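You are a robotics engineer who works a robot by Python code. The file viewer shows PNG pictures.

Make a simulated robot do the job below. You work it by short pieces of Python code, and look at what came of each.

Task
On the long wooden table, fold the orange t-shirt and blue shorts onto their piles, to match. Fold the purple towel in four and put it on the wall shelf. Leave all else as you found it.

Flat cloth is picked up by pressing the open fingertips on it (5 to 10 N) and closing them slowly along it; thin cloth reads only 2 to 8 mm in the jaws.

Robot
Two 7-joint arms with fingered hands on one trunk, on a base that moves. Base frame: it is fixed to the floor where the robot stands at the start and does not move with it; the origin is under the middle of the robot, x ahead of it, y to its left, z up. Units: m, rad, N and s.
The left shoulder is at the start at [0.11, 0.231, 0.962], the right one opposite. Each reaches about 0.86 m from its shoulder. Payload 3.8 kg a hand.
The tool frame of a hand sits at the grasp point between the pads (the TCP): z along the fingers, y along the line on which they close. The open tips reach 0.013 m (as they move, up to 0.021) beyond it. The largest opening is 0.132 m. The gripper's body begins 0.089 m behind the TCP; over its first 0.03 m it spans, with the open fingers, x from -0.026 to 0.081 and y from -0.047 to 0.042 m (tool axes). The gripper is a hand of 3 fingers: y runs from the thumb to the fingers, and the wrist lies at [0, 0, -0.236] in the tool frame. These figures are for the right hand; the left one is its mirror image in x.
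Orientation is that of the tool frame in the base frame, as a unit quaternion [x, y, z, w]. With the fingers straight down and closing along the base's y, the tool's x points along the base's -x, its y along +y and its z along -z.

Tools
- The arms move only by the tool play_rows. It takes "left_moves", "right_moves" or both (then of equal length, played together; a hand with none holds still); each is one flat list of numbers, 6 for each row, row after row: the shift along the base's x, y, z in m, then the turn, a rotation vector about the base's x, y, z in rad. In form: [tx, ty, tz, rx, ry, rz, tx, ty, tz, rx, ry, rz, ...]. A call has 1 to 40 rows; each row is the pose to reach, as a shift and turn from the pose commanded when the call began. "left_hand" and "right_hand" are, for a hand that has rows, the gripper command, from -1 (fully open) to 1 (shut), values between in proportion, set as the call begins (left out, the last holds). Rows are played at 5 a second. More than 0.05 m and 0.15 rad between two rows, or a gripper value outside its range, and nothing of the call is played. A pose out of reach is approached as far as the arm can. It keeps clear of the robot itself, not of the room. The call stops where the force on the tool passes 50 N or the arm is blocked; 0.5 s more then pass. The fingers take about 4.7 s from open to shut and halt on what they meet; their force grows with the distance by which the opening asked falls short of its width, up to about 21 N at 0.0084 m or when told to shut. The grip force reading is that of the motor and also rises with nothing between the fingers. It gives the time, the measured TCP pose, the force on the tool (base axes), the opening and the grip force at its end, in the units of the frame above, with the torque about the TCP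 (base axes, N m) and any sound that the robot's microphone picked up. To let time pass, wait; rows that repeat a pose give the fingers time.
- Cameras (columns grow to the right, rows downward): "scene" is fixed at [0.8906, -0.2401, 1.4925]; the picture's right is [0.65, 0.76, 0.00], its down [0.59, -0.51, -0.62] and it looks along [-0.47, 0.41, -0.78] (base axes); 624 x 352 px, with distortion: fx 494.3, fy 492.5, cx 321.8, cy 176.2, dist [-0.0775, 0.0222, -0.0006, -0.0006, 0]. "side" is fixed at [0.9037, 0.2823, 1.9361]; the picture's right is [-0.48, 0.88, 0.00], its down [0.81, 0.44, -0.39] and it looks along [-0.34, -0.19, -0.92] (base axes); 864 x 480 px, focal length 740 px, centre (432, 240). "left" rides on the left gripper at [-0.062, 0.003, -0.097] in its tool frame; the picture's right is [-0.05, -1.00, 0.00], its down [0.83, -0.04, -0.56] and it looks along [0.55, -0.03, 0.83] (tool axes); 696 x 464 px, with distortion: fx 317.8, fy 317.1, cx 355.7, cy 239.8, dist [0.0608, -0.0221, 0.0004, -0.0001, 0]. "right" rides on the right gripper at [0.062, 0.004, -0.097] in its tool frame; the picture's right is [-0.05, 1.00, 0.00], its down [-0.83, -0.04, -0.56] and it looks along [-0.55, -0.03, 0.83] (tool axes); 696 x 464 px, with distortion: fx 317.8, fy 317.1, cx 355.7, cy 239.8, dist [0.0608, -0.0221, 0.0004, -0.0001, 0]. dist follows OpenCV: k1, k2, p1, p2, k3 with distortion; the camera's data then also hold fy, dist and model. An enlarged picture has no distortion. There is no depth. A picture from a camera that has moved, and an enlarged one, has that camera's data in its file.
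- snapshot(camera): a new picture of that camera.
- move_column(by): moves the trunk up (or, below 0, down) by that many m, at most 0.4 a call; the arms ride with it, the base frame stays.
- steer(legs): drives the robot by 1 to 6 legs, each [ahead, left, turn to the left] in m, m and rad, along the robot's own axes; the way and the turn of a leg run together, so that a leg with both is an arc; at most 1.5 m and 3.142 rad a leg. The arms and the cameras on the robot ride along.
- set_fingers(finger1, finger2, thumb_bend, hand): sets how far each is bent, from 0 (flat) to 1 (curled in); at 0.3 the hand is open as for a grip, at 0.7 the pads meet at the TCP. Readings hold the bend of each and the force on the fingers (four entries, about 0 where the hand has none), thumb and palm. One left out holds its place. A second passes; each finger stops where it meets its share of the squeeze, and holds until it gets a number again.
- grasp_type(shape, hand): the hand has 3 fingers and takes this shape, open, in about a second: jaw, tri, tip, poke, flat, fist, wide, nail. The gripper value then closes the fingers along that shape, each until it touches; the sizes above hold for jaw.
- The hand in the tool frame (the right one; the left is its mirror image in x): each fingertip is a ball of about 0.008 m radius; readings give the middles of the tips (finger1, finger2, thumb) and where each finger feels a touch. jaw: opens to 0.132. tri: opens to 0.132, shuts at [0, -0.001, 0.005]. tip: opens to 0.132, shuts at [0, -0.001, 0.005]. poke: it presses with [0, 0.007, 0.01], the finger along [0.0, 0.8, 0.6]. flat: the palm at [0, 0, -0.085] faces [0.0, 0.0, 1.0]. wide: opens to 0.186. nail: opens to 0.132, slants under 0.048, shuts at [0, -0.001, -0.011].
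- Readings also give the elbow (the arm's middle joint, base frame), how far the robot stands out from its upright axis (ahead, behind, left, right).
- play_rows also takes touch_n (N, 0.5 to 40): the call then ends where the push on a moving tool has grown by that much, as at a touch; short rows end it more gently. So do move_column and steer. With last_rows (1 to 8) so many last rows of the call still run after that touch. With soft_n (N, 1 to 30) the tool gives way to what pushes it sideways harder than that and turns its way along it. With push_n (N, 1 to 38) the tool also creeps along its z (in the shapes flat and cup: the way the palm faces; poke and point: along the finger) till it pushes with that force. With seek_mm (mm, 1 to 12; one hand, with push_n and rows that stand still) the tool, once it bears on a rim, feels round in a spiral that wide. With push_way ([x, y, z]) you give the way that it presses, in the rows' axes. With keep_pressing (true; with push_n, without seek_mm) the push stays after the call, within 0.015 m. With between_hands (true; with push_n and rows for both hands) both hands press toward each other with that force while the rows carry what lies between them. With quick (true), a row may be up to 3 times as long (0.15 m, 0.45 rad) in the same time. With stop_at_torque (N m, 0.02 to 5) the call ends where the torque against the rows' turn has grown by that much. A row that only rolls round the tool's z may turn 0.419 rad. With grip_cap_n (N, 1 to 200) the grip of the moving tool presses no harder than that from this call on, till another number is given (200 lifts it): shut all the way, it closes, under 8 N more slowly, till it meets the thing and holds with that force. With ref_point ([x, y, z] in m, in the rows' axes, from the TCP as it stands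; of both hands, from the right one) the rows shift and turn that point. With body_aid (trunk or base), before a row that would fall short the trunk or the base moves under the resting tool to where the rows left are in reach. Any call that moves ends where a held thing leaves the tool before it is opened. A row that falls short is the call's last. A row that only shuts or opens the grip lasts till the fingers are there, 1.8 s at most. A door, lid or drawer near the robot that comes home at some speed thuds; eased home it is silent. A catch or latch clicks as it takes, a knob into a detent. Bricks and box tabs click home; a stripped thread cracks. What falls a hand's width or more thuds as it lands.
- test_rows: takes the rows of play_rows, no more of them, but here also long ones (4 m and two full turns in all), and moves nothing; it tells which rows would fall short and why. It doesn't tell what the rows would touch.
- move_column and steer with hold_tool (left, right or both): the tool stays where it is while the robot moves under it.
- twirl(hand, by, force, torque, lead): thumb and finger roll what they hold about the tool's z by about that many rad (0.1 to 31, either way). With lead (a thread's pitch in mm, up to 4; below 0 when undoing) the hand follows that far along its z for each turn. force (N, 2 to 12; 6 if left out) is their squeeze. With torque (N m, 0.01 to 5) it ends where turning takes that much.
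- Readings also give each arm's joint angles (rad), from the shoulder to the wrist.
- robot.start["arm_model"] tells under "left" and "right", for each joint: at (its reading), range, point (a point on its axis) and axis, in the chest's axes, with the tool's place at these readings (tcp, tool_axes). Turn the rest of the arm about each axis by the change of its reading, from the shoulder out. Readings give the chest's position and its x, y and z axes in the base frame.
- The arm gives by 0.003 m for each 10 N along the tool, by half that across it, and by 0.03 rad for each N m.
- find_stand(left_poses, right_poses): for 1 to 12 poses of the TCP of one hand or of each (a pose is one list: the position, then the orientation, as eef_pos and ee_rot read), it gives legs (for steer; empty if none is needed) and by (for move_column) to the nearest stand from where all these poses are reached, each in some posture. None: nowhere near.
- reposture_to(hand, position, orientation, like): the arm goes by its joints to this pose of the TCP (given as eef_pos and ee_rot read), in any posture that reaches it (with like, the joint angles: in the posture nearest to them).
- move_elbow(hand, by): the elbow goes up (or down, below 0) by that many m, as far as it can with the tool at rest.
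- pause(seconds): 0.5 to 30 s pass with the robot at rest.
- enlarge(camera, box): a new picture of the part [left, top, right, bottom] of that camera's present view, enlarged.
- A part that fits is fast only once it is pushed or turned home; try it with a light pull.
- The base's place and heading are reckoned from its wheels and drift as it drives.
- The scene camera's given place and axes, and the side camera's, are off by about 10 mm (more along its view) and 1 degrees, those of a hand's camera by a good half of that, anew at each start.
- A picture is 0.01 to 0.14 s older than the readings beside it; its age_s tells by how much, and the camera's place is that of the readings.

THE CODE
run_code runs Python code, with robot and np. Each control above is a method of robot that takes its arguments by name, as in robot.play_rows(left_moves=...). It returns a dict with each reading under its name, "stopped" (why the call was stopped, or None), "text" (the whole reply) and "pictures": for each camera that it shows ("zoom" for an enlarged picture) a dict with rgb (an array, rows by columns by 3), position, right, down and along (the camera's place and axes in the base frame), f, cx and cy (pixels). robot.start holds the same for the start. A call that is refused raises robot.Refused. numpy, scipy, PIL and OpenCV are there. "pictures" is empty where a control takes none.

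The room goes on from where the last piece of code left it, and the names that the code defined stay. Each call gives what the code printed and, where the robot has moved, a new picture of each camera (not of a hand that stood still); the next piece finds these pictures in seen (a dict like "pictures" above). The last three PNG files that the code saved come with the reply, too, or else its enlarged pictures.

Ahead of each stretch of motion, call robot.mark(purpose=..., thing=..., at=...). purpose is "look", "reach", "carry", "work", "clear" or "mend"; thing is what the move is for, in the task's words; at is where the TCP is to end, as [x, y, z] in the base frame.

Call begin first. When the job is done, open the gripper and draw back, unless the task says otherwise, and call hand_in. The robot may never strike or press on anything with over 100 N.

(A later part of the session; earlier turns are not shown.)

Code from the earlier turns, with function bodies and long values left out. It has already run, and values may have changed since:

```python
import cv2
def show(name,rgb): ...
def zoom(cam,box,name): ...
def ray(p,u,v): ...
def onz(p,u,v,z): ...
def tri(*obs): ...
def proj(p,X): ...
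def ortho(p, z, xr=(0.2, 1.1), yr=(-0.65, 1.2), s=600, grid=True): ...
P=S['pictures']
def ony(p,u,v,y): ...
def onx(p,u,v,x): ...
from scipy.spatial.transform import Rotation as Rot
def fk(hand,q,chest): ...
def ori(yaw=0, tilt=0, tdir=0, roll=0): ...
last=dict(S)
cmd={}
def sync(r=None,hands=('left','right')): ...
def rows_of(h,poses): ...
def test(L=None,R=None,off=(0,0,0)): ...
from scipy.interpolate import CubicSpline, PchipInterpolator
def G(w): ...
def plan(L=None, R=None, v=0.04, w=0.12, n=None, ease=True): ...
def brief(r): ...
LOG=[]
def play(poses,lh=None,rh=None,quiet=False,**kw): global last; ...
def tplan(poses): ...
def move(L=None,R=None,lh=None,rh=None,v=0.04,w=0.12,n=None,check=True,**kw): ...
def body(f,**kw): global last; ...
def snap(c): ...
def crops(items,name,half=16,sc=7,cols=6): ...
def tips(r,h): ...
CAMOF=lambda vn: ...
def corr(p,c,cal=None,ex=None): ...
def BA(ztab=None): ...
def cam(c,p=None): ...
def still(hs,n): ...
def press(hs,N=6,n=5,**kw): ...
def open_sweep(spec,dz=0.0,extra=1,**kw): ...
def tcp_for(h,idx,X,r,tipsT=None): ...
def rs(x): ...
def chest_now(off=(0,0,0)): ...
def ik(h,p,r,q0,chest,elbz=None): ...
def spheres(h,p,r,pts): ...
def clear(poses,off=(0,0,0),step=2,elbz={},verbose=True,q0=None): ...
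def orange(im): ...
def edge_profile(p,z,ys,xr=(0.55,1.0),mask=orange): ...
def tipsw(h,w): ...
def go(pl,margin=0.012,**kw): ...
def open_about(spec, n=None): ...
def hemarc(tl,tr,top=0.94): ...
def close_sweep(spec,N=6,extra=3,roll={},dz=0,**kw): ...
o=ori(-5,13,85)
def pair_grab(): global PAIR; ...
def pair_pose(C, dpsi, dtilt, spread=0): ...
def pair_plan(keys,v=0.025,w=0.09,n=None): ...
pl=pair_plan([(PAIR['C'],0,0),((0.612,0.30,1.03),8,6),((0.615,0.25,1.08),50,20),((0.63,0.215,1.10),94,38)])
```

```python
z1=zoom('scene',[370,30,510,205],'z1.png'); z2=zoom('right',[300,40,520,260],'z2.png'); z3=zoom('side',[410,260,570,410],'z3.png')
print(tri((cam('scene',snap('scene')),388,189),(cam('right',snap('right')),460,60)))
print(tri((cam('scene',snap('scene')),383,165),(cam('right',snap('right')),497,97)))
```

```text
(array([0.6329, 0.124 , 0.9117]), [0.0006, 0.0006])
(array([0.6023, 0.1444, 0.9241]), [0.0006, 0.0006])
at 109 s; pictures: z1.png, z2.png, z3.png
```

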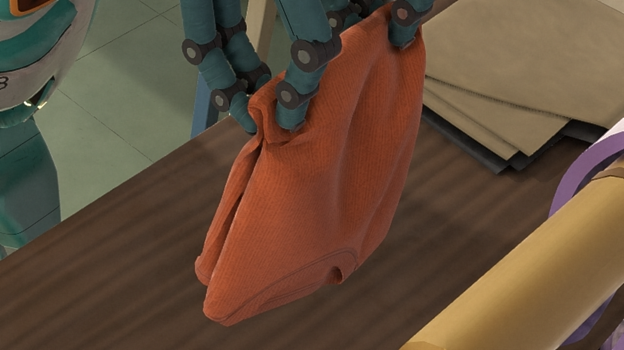

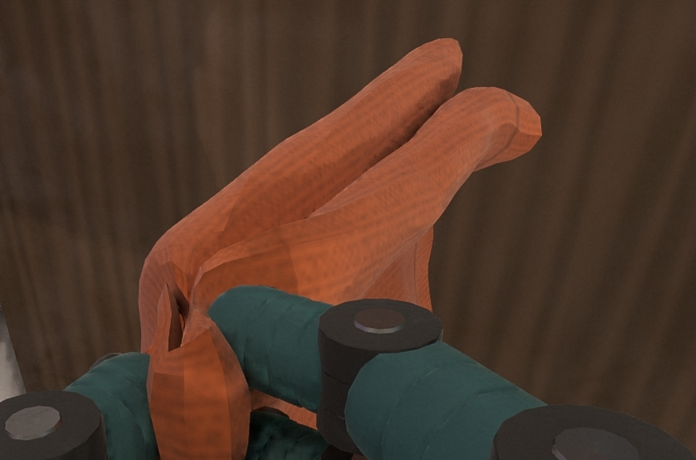

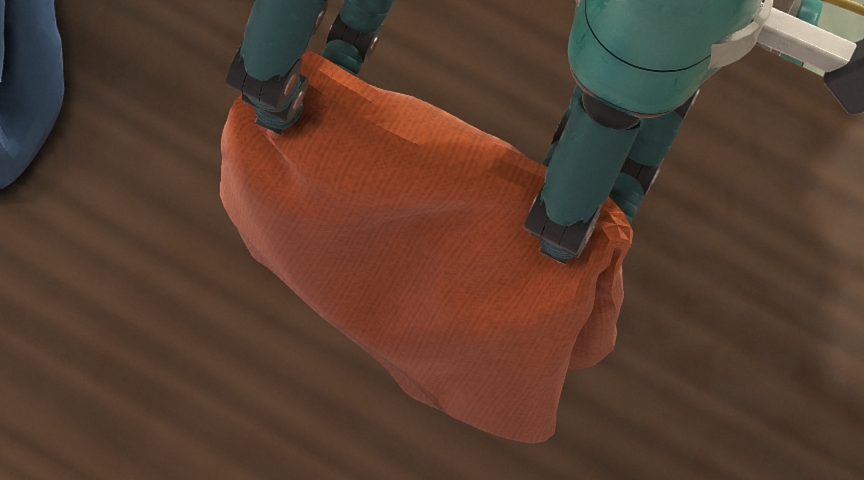

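```python
z1=zoom('scene',[380,130,490,200],'z1.png'); p=cam('scene',z1); im=np.ascontiguousarray(z1['rgb']).copy()
im=np.clip(im*1.5,0,255).astype(np.uint8)
for X in [(0.635,0.124,0.912),(0.635,0.15,0.89),(0.635,0.25,0.89),(0.635,0.2,0.965),(0.635,0.2,0.945),(0.635,0.2,0.90),(0.635,0.30,0.912)]:
    u,v=proj(p,X)[0]; cv2.circle(im,(int(u),int(v)),3,(0,255,255),-1)
show('z1.png',im)
z2=zoom('left',[200,60,420,280],'z2.png')
```

```text
at 109 s; pictures: z1.png, z2.png
```

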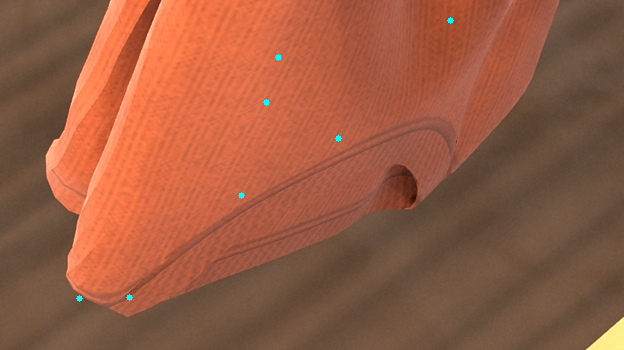

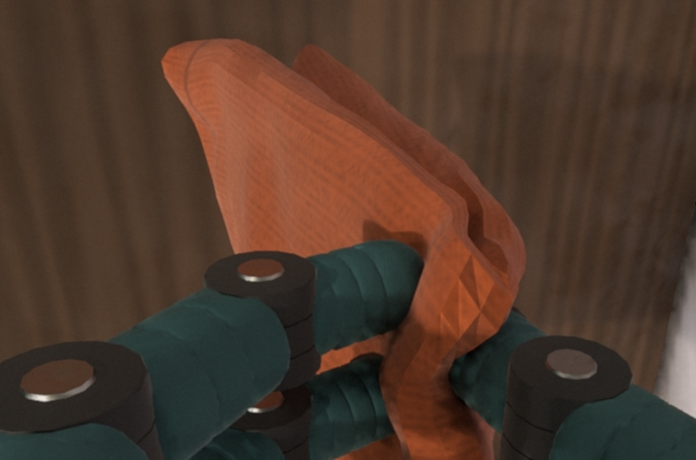

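```python
print('brush',onz(cam('right',P['right']),205,143,0.02),onz(cam('right',P['right']),120,154,0.02),'leg',onz(cam('right',P['right']),285,92,0.0),onz(cam('right',P['right']),312,88,0.0))
robot.mark(purpose='carry',thing='orange t-shirt',at=[0.66,-0.10,1.10])
C0=(cmd['left'][0]+cmd['right'][0])/2
r=body(robot.steer,legs=[[0.03,-0.378,0]])
pair_grab(); print(PAIR['C'],PAIR['a'])
z=zoom('side',[60,150,420,480],'z3.png')
```

```text
brush [ 0.58695906 -0.66045306  0.02      ] [ 0.61152016 -0.95933801  0.02      ] leg [ 0.44461507 -0.36348506  0.        ] [ 0.43741132 -0.27534721  0.        ]
t 116.0 stopped: stopped in leg 1: the robot was blocked (the scanner: something stands in the base's way); the commanded pose is now the measured one
  left pos [0.6499, -0.017, 1.0988] F [0.0, -0.2, -0.3] w 0.0065 ff 14.1 [0.1, 0.1, 0.0, 0.0, 0.1, 0.0] q [2.419, 1.045, -1.389, 2.058, -1.424, 1.576, 1.525] elb [0.5159, 0.2711, 1.3029]
  right pos [0.6522, -0.1407, 1.1018] F [-0.1, 0.2, -0.2] w 0.0022 ff 14.5 [0.0, 0.1, 0.0, 0.0, 0.0, 0.1] q [2.248, 0.97, -1.164, 2.025, 1.639, -1.665, -1.557] elb [0.5401, -0.444, 1.266]
  base [0.1977, -0.0928, 0.002] chest [0.2257, -0.0908, 1.1171] [[0.9293, -0.0038, -0.3694], [0.0041, 1.0, 0.0], [0.3694, -0.0015, 0.9293]] travel [-0.415, 0.067] out [0.49, 0.28, 0.42, 0.41]
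[ 0.65105 -0.07885  1.1003 ] [-0.01859016  0.99982719  0.        ]
at 116 s; pictures: scene, right, left, side, z3.png
```

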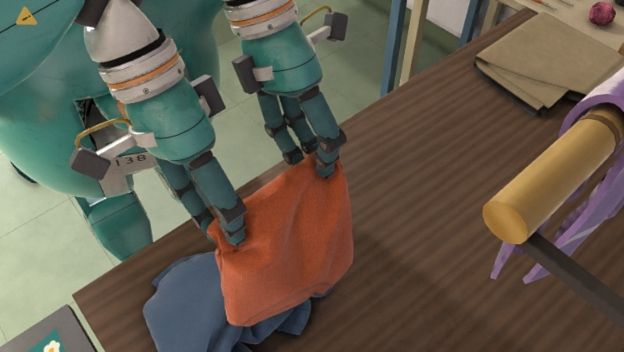

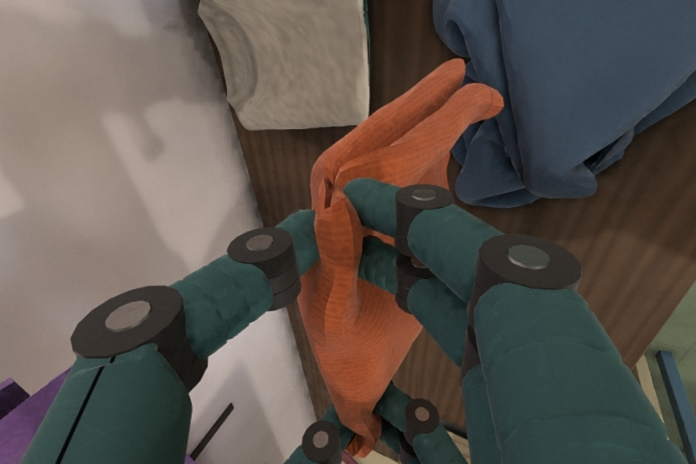

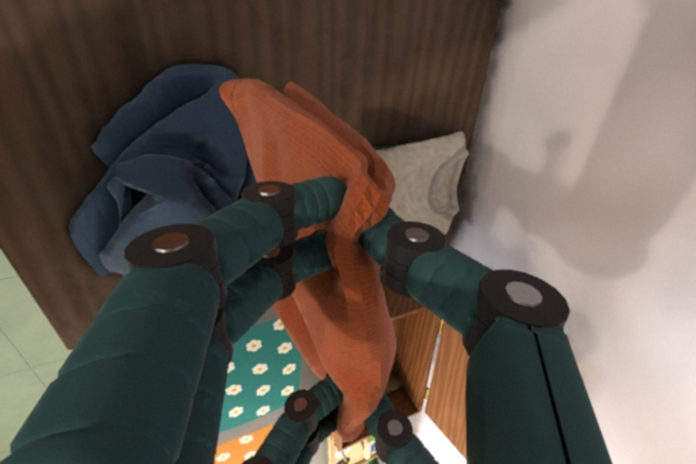

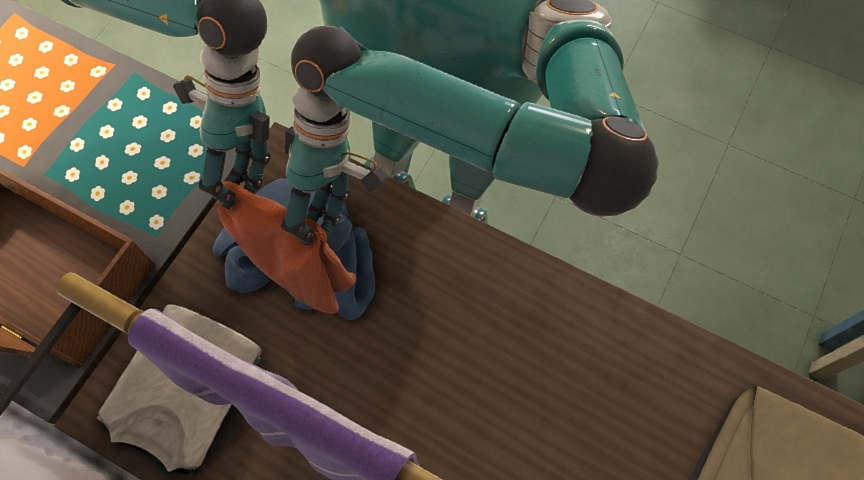

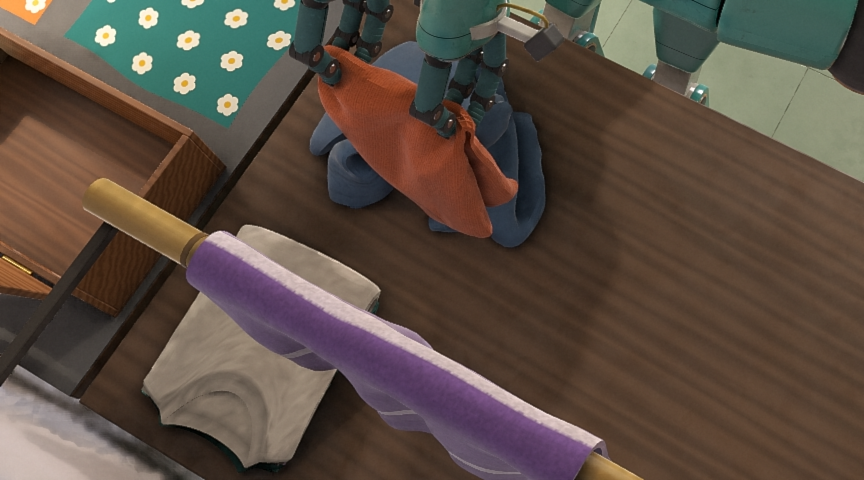

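```python
cr,cl,cs=cam('right',snap('right')),cam('left',snap('left')),cam('side',snap('side'))
print('left far corner',tri((cr,246,128),(cl,462,131)),tri((cr,246,128),(cl,462,131),(cs,198,464)))
print('left neck',tri((cr,227,99),(cl,468,153)),tri((cr,227,99),(cl,468,153),(cs,166,470)))
print('right neck',tri((cr,198,10),(cl,459,208)),tri((cr,198,10),(cl,459,208),(cs,111,441)))
print('near left',tri((cr,368,120),(cs,260,350)))
for c,uv in((cr,(246,128)),(cr,(368,120)),(cl,(462,131)),(cs,(198,464)),(cs,(260,350)),(cs,(166,305)),(cs,(98,415))): print(onz(c,*uv,0.822).round(3))
print('wall',onz(cr,236,140,0.782).round(3),onz(cl,478,120,0.782).round(3),onz(cs,100,455,0.782).round(3))
print('pinch',tri((cs,224,200),(cam('scene',snap('scene')),236,240)),tips(last,'right')[2])
```

```text
left far corner (array([ 0.985 , -0.0692,  0.7954]), [0.0024, 0.0024]) (array([ 0.9614, -0.0727,  0.8191]), [0.0055, 0.0104, 0.0064])
left neck (array([ 1.0131, -0.1086,  0.7893]), [0.0022, 0.0022]) (array([ 0.9905, -0.1106,  0.8114]), [0.0041, 0.0103, 0.0071])
right neck (array([ 1.0262, -0.217 ,  0.7819]), [0.0016, 0.0016]) (array([ 0.9976, -0.2112,  0.8083]), [0.0056, 0.0105, 0.0063])
near left (array([ 0.7717, -0.0962,  0.8113]), [0.0004, 0.0004])
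[ 0.962 -0.078  0.822]
[ 0.767 -0.1    0.822]
[ 0.957 -0.061  0.822]
[ 0.958 -0.078  0.822]
[ 0.773 -0.092  0.822]
[ 0.782 -0.265  0.822]
[ 0.971 -0.251  0.822]
wall [ 1.031 -0.042  0.782] [ 1.023 -0.058  0.782] [ 1.02  -0.23   0.782]
pinch (array([ 0.666 , -0.1455,  1.1024]), [0.0018, 0.0018]) [ 0.66590536 -0.1410026   1.1024644 ]
at 116 s; pictures: none, as the robot has not moved
```

```python
robot.mark(purpose='carry',thing='orange t-shirt',at=[0.975,-0.165,1.04])
pl=pair_plan([(PAIR['C'],0,0),((0.74,-0.155,1.095),1,10),((0.88,-0.168,1.075),2,24),((0.975,-0.166,1.04),3,32)],v=0.022)
print(tplan(pl)); b=clear(pl,step=1)
```

```text
every row is in reach
left q end [ 2.19  0.45 -1.69  1.02 -2.16  1.07  1.37] elbow [0.585 0.103 1.204]
right q end [ 1.9   0.92 -1.32  1.37  0.87 -0.93 -2.04] elbow [ 0.565 -0.455  1.162]
{('left', 'towel'): (np.float64(0.003), 15, 'cam'), ('left', 'wall'): (np.float64(0.048), 20, 'hand'), ('right', 'wall'): (np.float64(0.041), 20, 'hand'), ('arms',): (np.float64(0.029), 0, 'hand', 'hand')}
at 116 s; pictures: scene, side
```

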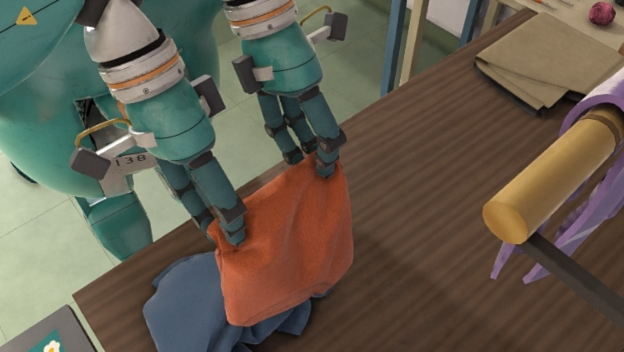

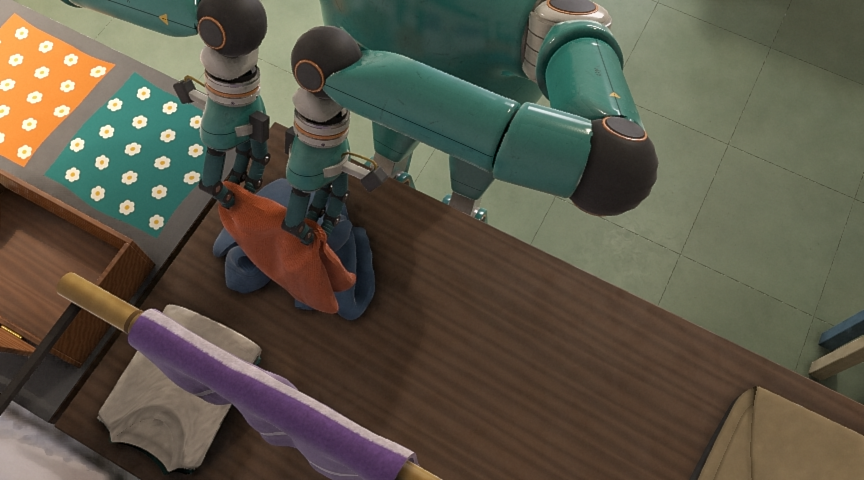

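```python
robot.mark(purpose='carry',thing='orange t-shirt',at=[0.975,-0.167,1.038])
pl=pair_plan([(PAIR['C'],0,0),((0.74,-0.165,1.085),1,13),((0.88,-0.184,1.052),2,30),((0.975,-0.168,1.038),3,34)],v=0.022)
r=go(pl,margin=0.01)
z=zoom('side',[40,280,300,480],'z3.png')
```

```text
{('left', 'towel'): (np.float64(0.02), 20, 'cam'), ('left', 'wall'): (np.float64(0.049), 20, 'hand'), ('right', 'wall'): (np.float64(0.042), 20, 'hand'), ('arms',): (np.float64(0.029), 0, 'hand', 'hand')}
t 120.5 stopped: None
  left pos [0.9711, -0.1063, 1.0368] F [0.2, -0.2, -0.4] w 0.0065 ff 14.4 [0.0, 0.0, 0.0, 0.0, 0.0, 0.0] q [2.189, 0.45, -1.695, 1.049, -2.21, 1.072, 1.422] elb [0.5859, 0.105, 1.2011]
  right pos [0.9787, -0.23, 1.0389] F [-0.2, -0.6, -0.1] w 0.0022 ff 14.1 [0.0, 0.1, 0.0, 0.0, 0.1, 0.1] q [1.892, 0.934, -1.325, 1.396, 0.817, -0.911, -1.998] elb [0.5639, -0.46, 1.1591]
at 121 s; pictures: scene, right, left, side, z3.png
```

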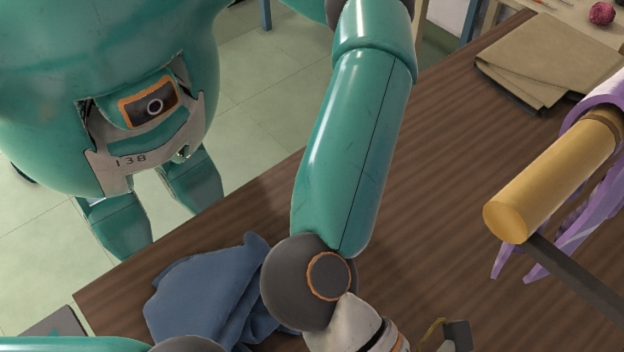

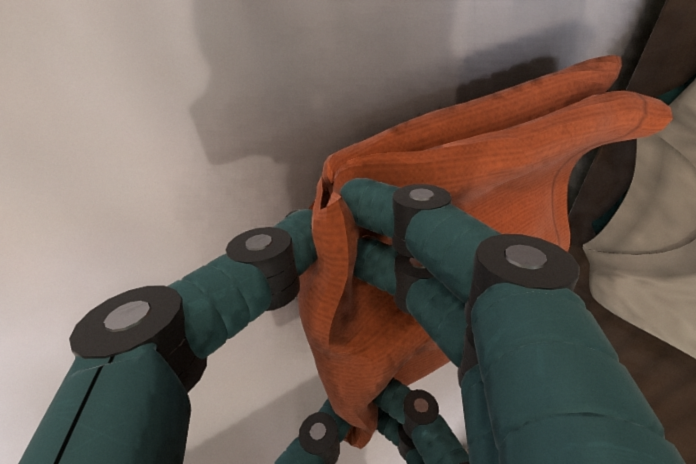

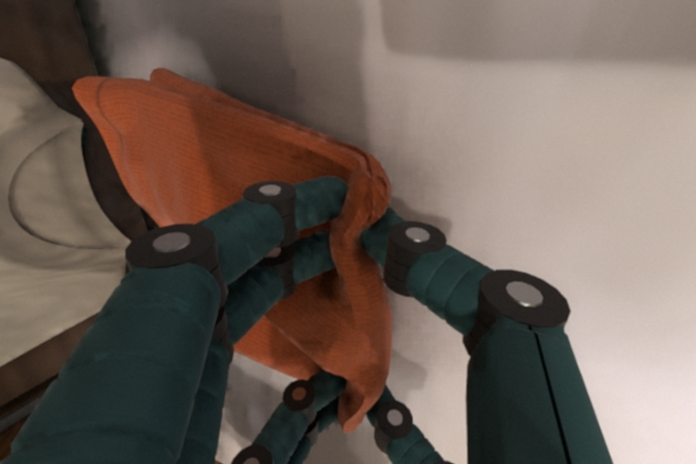

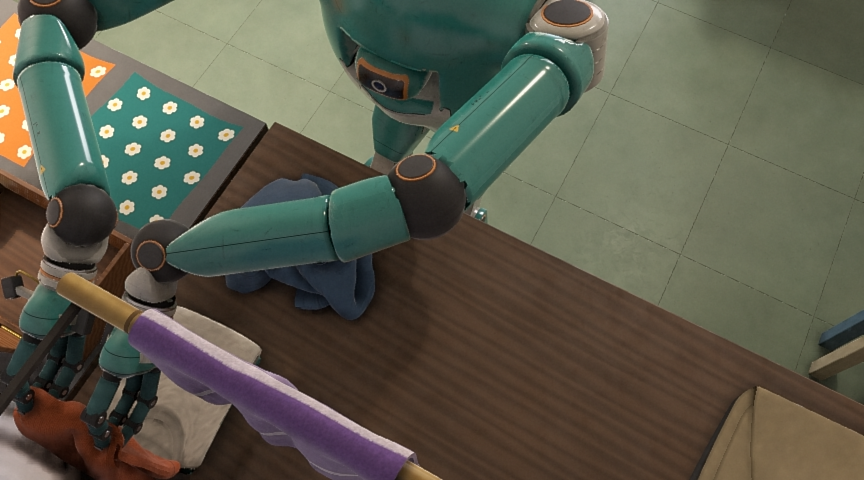

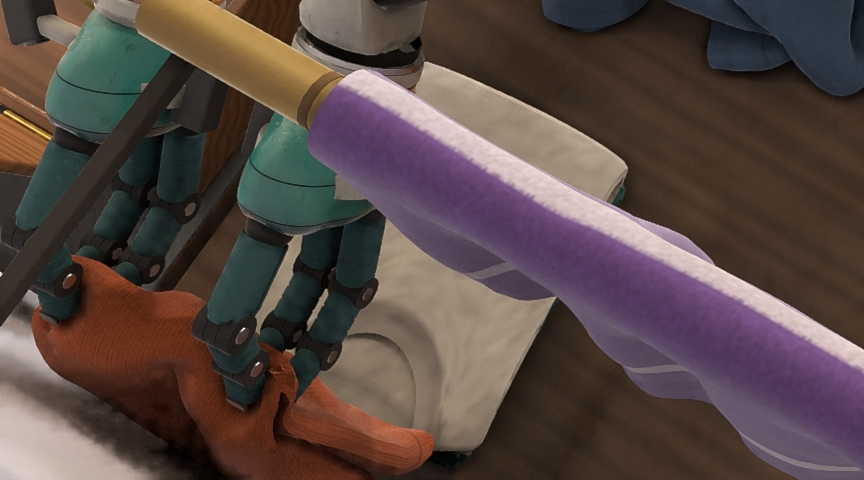

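```python
cr,cl,cs=cam('right',snap('right')),cam('left',snap('left')),cam('side',snap('side'))
print('hem left',tri((cl,74,84),(cs,180,468)))
for z in (0.85,0.865): print(z,'hemR',onz(cr,672,112,z).round(3),'shR',onz(cr,620,60,z).round(3),'hemL',onz(cl,74,84,z).round(3),'shL',onz(cl,155,72,z).round(3))
for z in (0.812,0.822): print(z,'pile neck R',onz(cr,585,247,z).round(3),onz(cl,83,122,z).round(3),onz(cl,132,243,z).round(3))
```

```text
hem left (array([ 0.9669, -0.0712,  0.8798]), [0.0079, 0.0079])
0.85 hemR [ 0.966 -0.236  0.85 ] shR [ 1.    -0.256  0.85 ] hemL [ 0.973 -0.067  0.85 ] shL [ 1.021 -0.061  0.85 ]
0.865 hemR [ 0.962 -0.24   0.865] shR [ 0.993 -0.259  0.865] hemL [ 0.967 -0.066  0.865] shL [ 1.012 -0.06   0.865]
0.812 pile neck R [ 0.985 -0.113  0.812] [ 0.985 -0.093  0.812] [ 0.989 -0.19   0.812]
0.822 pile neck R [ 0.982 -0.12   0.822] [ 0.982 -0.092  0.822] [ 0.985 -0.185  0.822]
at 121 s; pictures: none, as the robot has not moved
```

```python
pair_grab()
robot.mark(purpose='carry',thing='orange t-shirt',at=[0.988,-0.168,0.982])
pl=pair_plan([(PAIR['C'],0,0),((0.988,-0.168,1.025),-0.5,0),((0.989,-0.168,0.982),-0.5,-2)],v=0.012)
r=go(pl,margin=0.01)
z=zoom('side',[40,280,300,480],'z3.png')
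```

```text
{('left', 'towel'): (np.float64(0.022), 0, 'cam'), ('left', 'wall'): (np.float64(0.033), 5, 'hand'), ('right', 'wall'): (np.float64(0.027), 5, 'hand'), ('arms',): (np.float64(0.029), 0, 'hand', 'hand')}
t 122.9 stopped: None
  left pos [0.9862, -0.1057, 0.9808] F [0.3, -0.1, 0.0] w 0.0065 ff 13.7 [0.0, 0.0, 0.0, 0.0, 0.0, 0.0] q [2.094, 0.382, -1.707, 0.927, -2.238, 0.991, 1.408] elb [0.591, 0.0919, 1.165]
  right pos [0.9921, -0.2299, 0.9835] F [0.0, -0.1, 0.6] w 0.0022 ff 14.3 [0.0, 0.0, 0.1, 0.0, 0.1, 0.0] q [1.82, 0.867, -1.344, 1.306, 0.763, -0.848, -1.977] elb [0.5711, -0.447, 1.1311]
at 123 s; pictures: scene, right, left, side, z3.png
```

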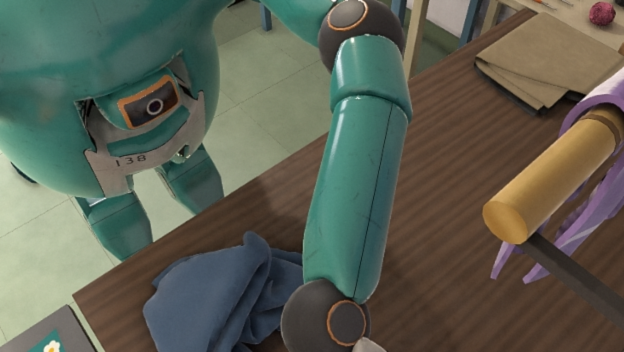

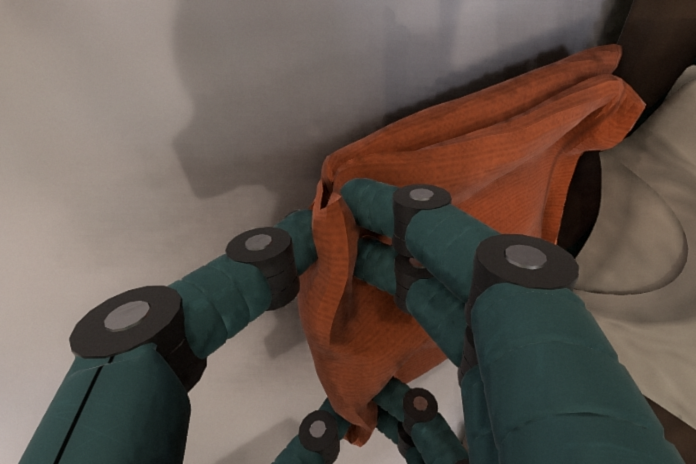

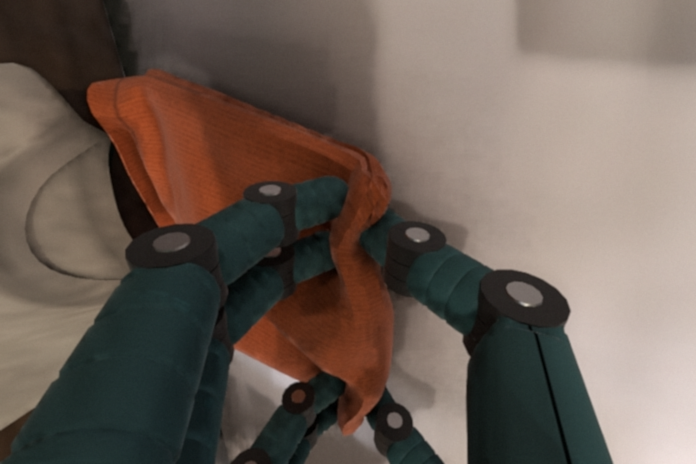

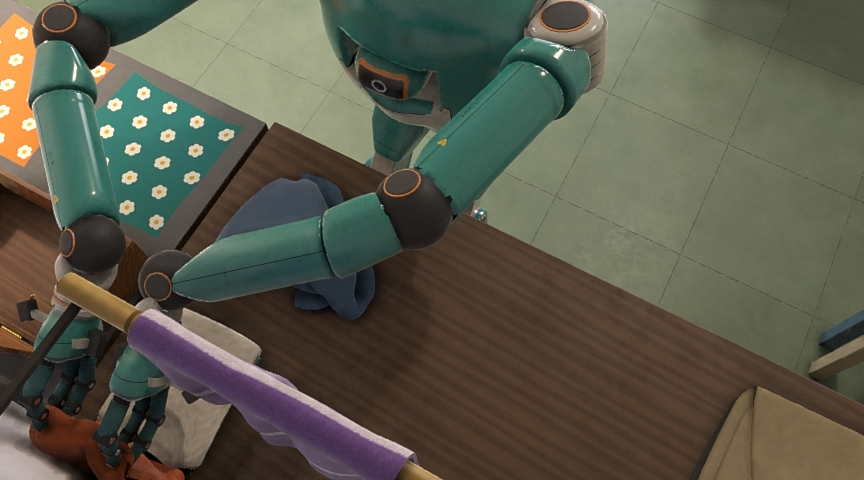

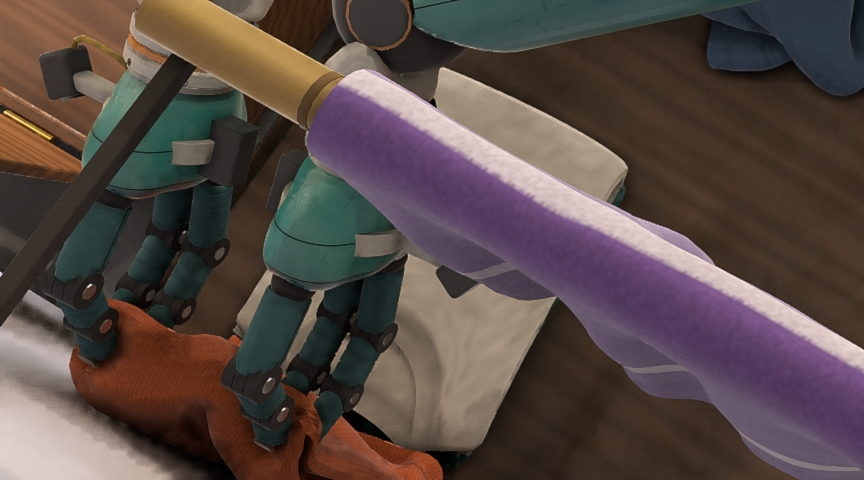

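```python
pair_grab()
robot.mark(purpose='carry',thing='orange t-shirt',at=[0.797,-0.177,0.852])
pl=pair_plan([(PAIR['C'],0,0),((0.93,-0.170,0.984),0,0),((0.865,-0.173,0.954),0.3,1),((0.815,-0.176,0.899),0.5,3),((0.797,-0.177,0.852),0.5,4)],v=0.016)
r=go(pl,margin=0.01)
z=zoom('side',[40,280,300,480],'z3.png')
show('o1.png',ortho(cam('side',z),0.83,xr=(0.72,1.04),yr=(-0.33,-0.03),s=2000))
```

```text
{('left', 'towel'): (np.float64(0.058), 0, 'fore'), ('left', 'wall'): (np.float64(0.035), 0, 'hand'), ('right', 'wall'): (np.float64(0.029), 0, 'hand'), ('arms',): (np.float64(0.029), 0, 'hand', 'hand')}
t 127.5 stopped: None
  left pos [0.7934, -0.1149, 0.8517] F [0.6, -0.4, -0.5] w 0.0065 ff 14.1 [0.1, 0.1, 0.0, 0.0, 0.1, 0.1] q [1.993, 0.408, -1.883, 1.707, -2.608, 1.484, 2.138] elb [0.5951, 0.1121, 1.1321]
  right pos [0.8008, -0.2389, 0.8531] F [-0.1, -0.7, 0.4] w 0.0022 ff 13.5 [0.1, 0.0, 0.0, 0.0, 0.0, 0.1] q [1.442, 1.07, -1.415, 2.075, 0.099, -1.185, -1.412] elb [0.512, -0.5319, 1.0581]
at 128 s; pictures: scene, right, left, side, z3.png, o1.png
```

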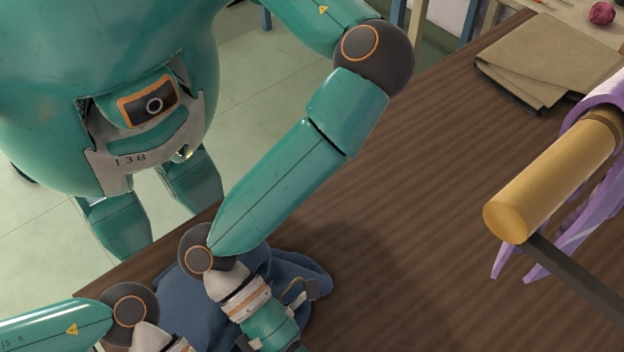

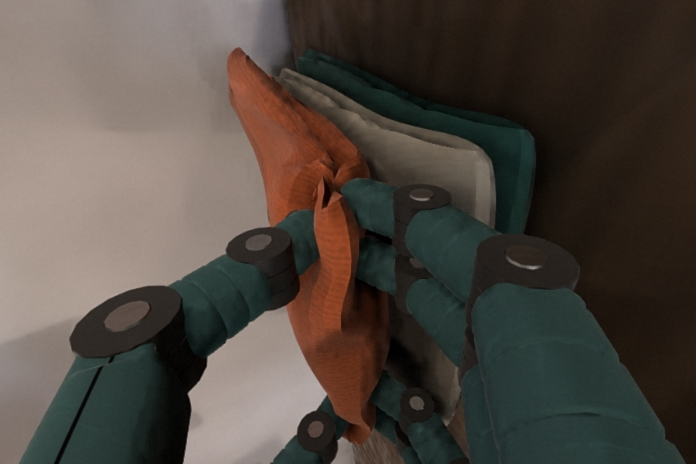

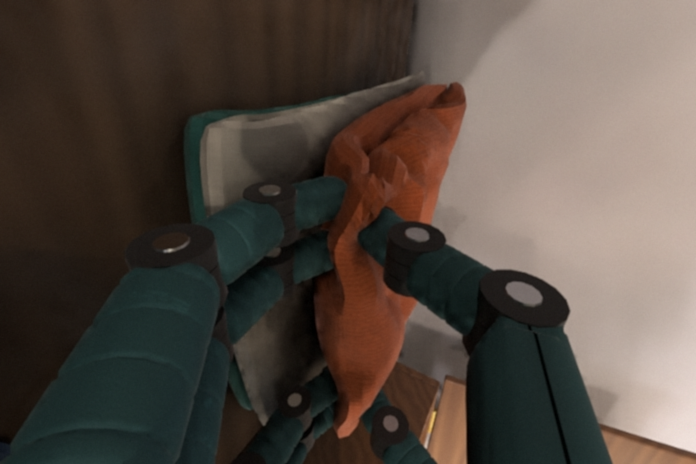

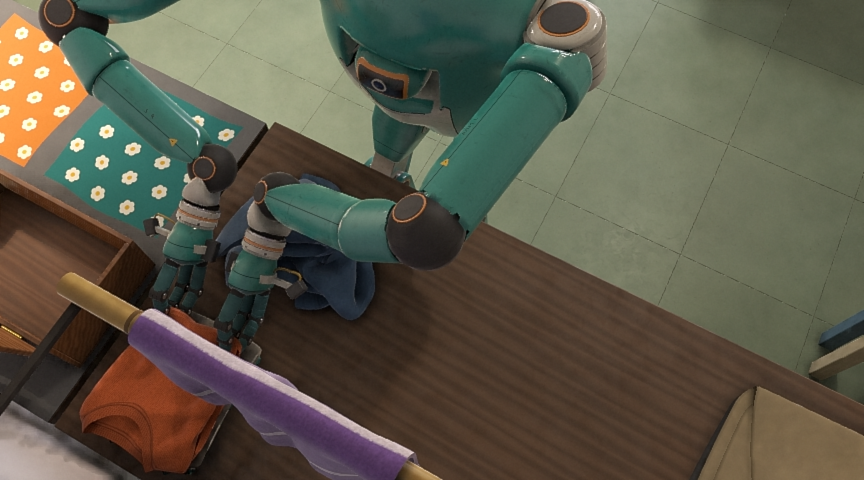

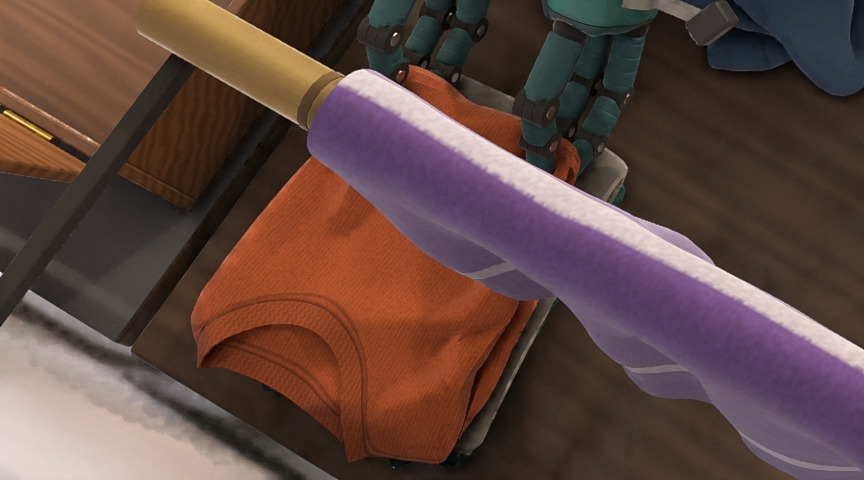

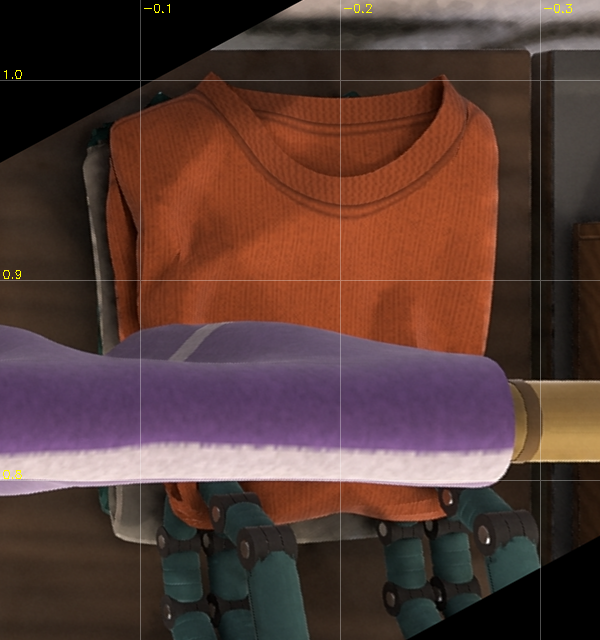

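```python
pair_grab()
robot.mark(purpose='carry',thing='orange t-shirt',at=[0.787,-0.169,0.846])
r=go(pair_plan([(PAIR['C'],0,0),((0.787,-0.167,0.846),0,0)],n=5),quiet=True)
robot.mark(purpose='clear',thing='orange t-shirt',at=[0.70,-0.168,0.90])
pl=open_about({h:dict(idx=[0,1],r1=cmd[h][1],w=0.035,d=(-0.004,0,0)) for h in cmd})
r=go(pl,lh=G(0.035),rh=G(0.035),quiet=True)
pl_,rl=cmd['left']; pr,rr=cmd['right']
r=go(plan(L=[(pl_+[-0.03,0,0.001],rl),(pl_+[-0.05,0,0.012],rl),(pl_+[-0.075,0,0.05],rl)],R=[(pr+[-0.03,0,0.001],rr),(pr+[-0.05,0,0.012],rr),(pr+[-0.075,0,0.05],rr)],v=0.012))
z=zoom('side',[40,280,300,480],'z3.png')
show('o1.png',ortho(cam('side',z),0.84,xr=(0.72,1.04),yr=(-0.33,-0.03),s=2000))
```

```text
{('arms',): (np.float64(0.029), 0, 'hand', 'hand')}
{('arms',): (np.float64(0.029), 0, 'hand', 'hand')}
{('arms',): (np.float64(0.029), 0, 'hand', 'hand')}
t 133.5 stopped: None
  left pos [0.7113, -0.1051, 0.9069] F [0.1, -0.5, -0.1] w 0.0353 ff 0.0 [0.0, 0.0, 0.1, 0.0, 0.0, 0.0] q [2.14, 0.447, -1.85, 2.049, -2.464, 1.705, 2.281] elb [0.5901, 0.1101, 1.1829]
  right pos [0.7195, -0.2289, 0.9117] F [-0.4, 0.0, 0.3] w 0.0346 ff 0.0 [0.0, 0.1, 0.0, 0.0, 0.1, 0.0] q [1.48, 1.136, -1.361, 2.426, 0.18, -1.48, -1.412] elb [0.5069, -0.5441, 1.078]
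at 134 s; pictures: scene, right, left, side, z3.png, o1.png
```

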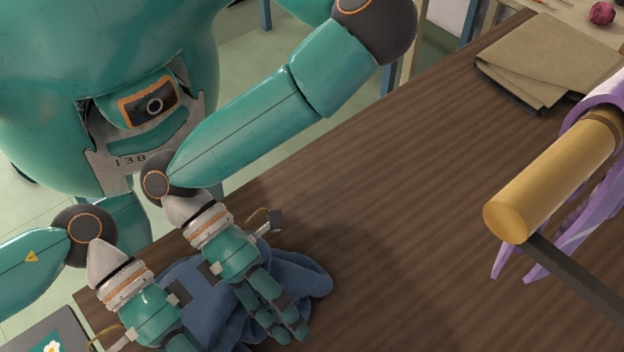

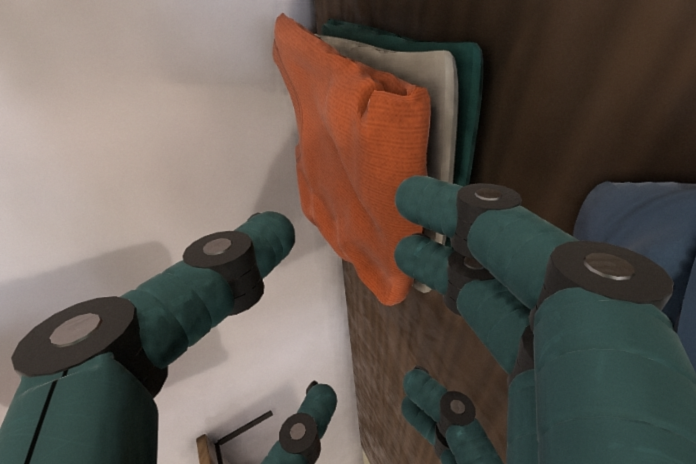

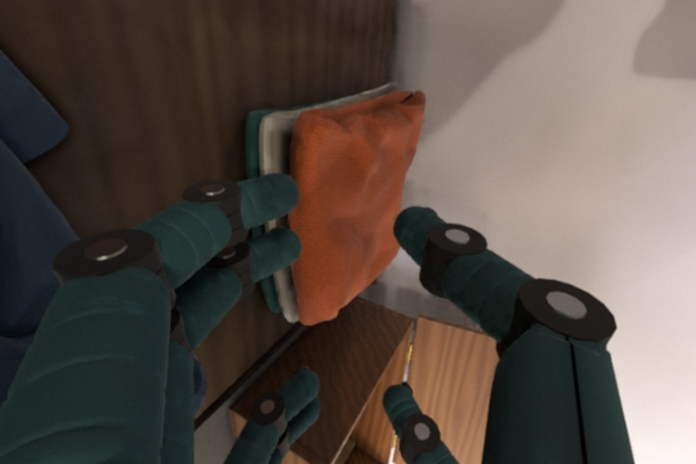

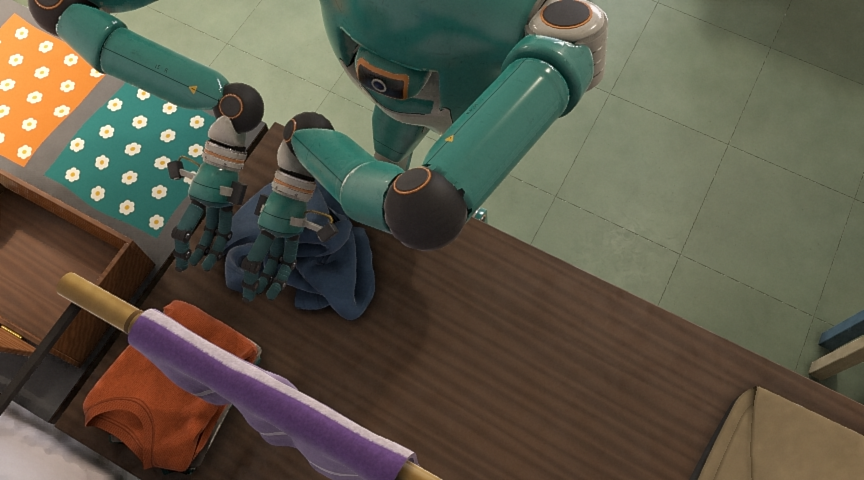

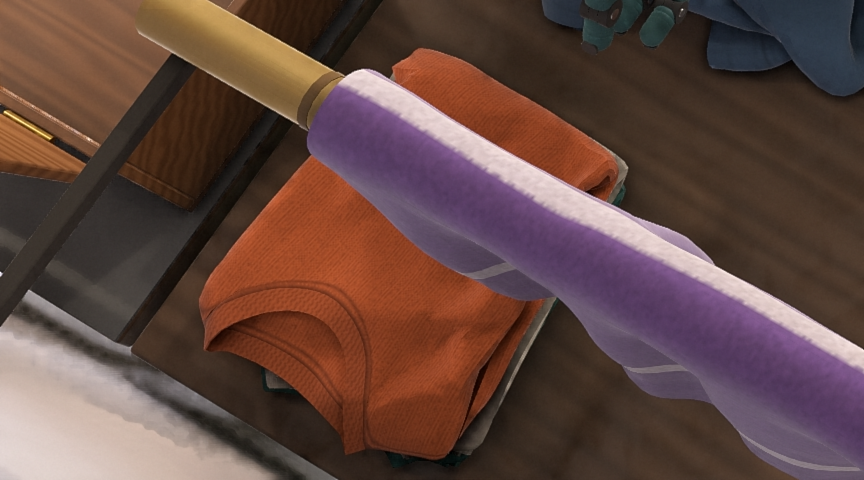

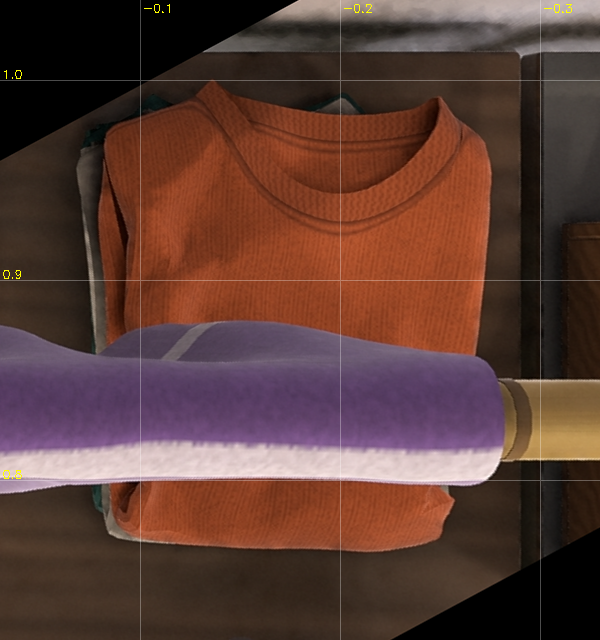

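```python
zk=zoom('scene',[465,0,624,125],'z1.png'); zk2=zoom('side',[680,370,864,480],'z2.png')
zk3=robot.enlarge(camera='scene',box=[470,40,590,120])['pictures']['zoom']
show('o1.png',np.clip(ortho(cam('scene',zk),0.81,xr=(0.38,0.72),yr=(0.54,0.94),s=2000)*1.3,0,255))
```

```text
at 134 s; pictures: z1.png, z2.png, o1.png
```

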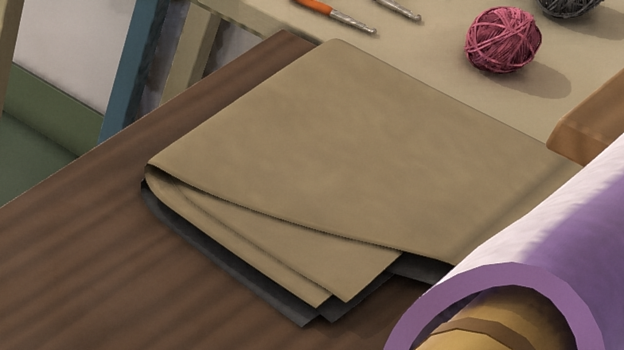

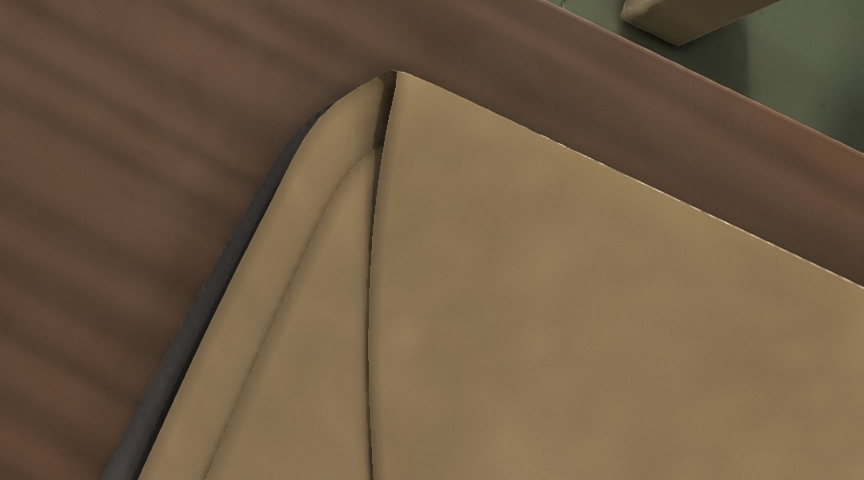

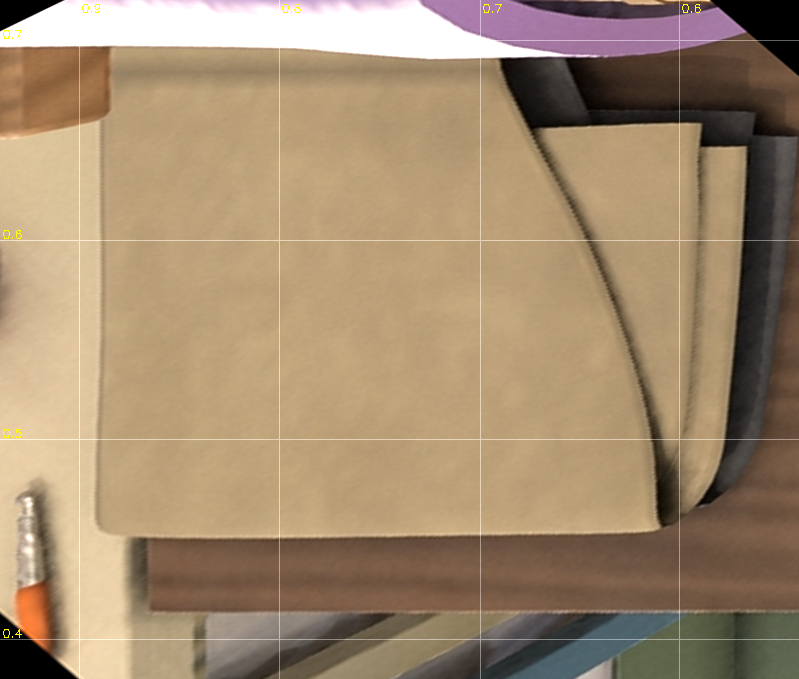

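```python
print([(r['t'],list(r['pictures'])) for r in LOG][-12:])
def boost(im,g=0.6,k=1.5):
    im=np.asarray(im).astype(float)/255; return np.clip((im*k)**g*255,0,255).astype(np.uint8)
def up(p,box,s=3):
    l,t,r_,b=box; return cv2.resize(np.ascontiguousarray(p['rgb'][t:b,l:r_]),None,fx=s,fy=s,interpolation=cv2.INTER_CUBIC)
def contrast(im):
    lab=cv2.cvtColor(np.ascontiguousarray(im).astype(np.uint8),cv2.COLOR_RGB2LAB); lab[...,0]=cv2.createCLAHE(3.0,(4,4)).apply(lab[...,0]); return cv2.cvtColor(lab,cv2.COLOR_LAB2RGB)
show('a1.png',contrast(up(P['right'],(260,190,485,385),4)))
show('a2.png',contrast(up(P['scene'],(130,220,345,352),5)))
show('a3.png',contrast(z3['rgb']) if False else contrast(up(P['side'],(200,165,390,330),5)))
```

```text
[(94.7, []), (96.3, []), (98.8, []), (102.7, []), (108.3, []), (116.0, []), (120.5, []), (122.9, []), (127.5, []), (128.9, []), (131.0, []), (133.5, [])]
at 134 s; pictures: a1.png, a2.png, a3.png
```

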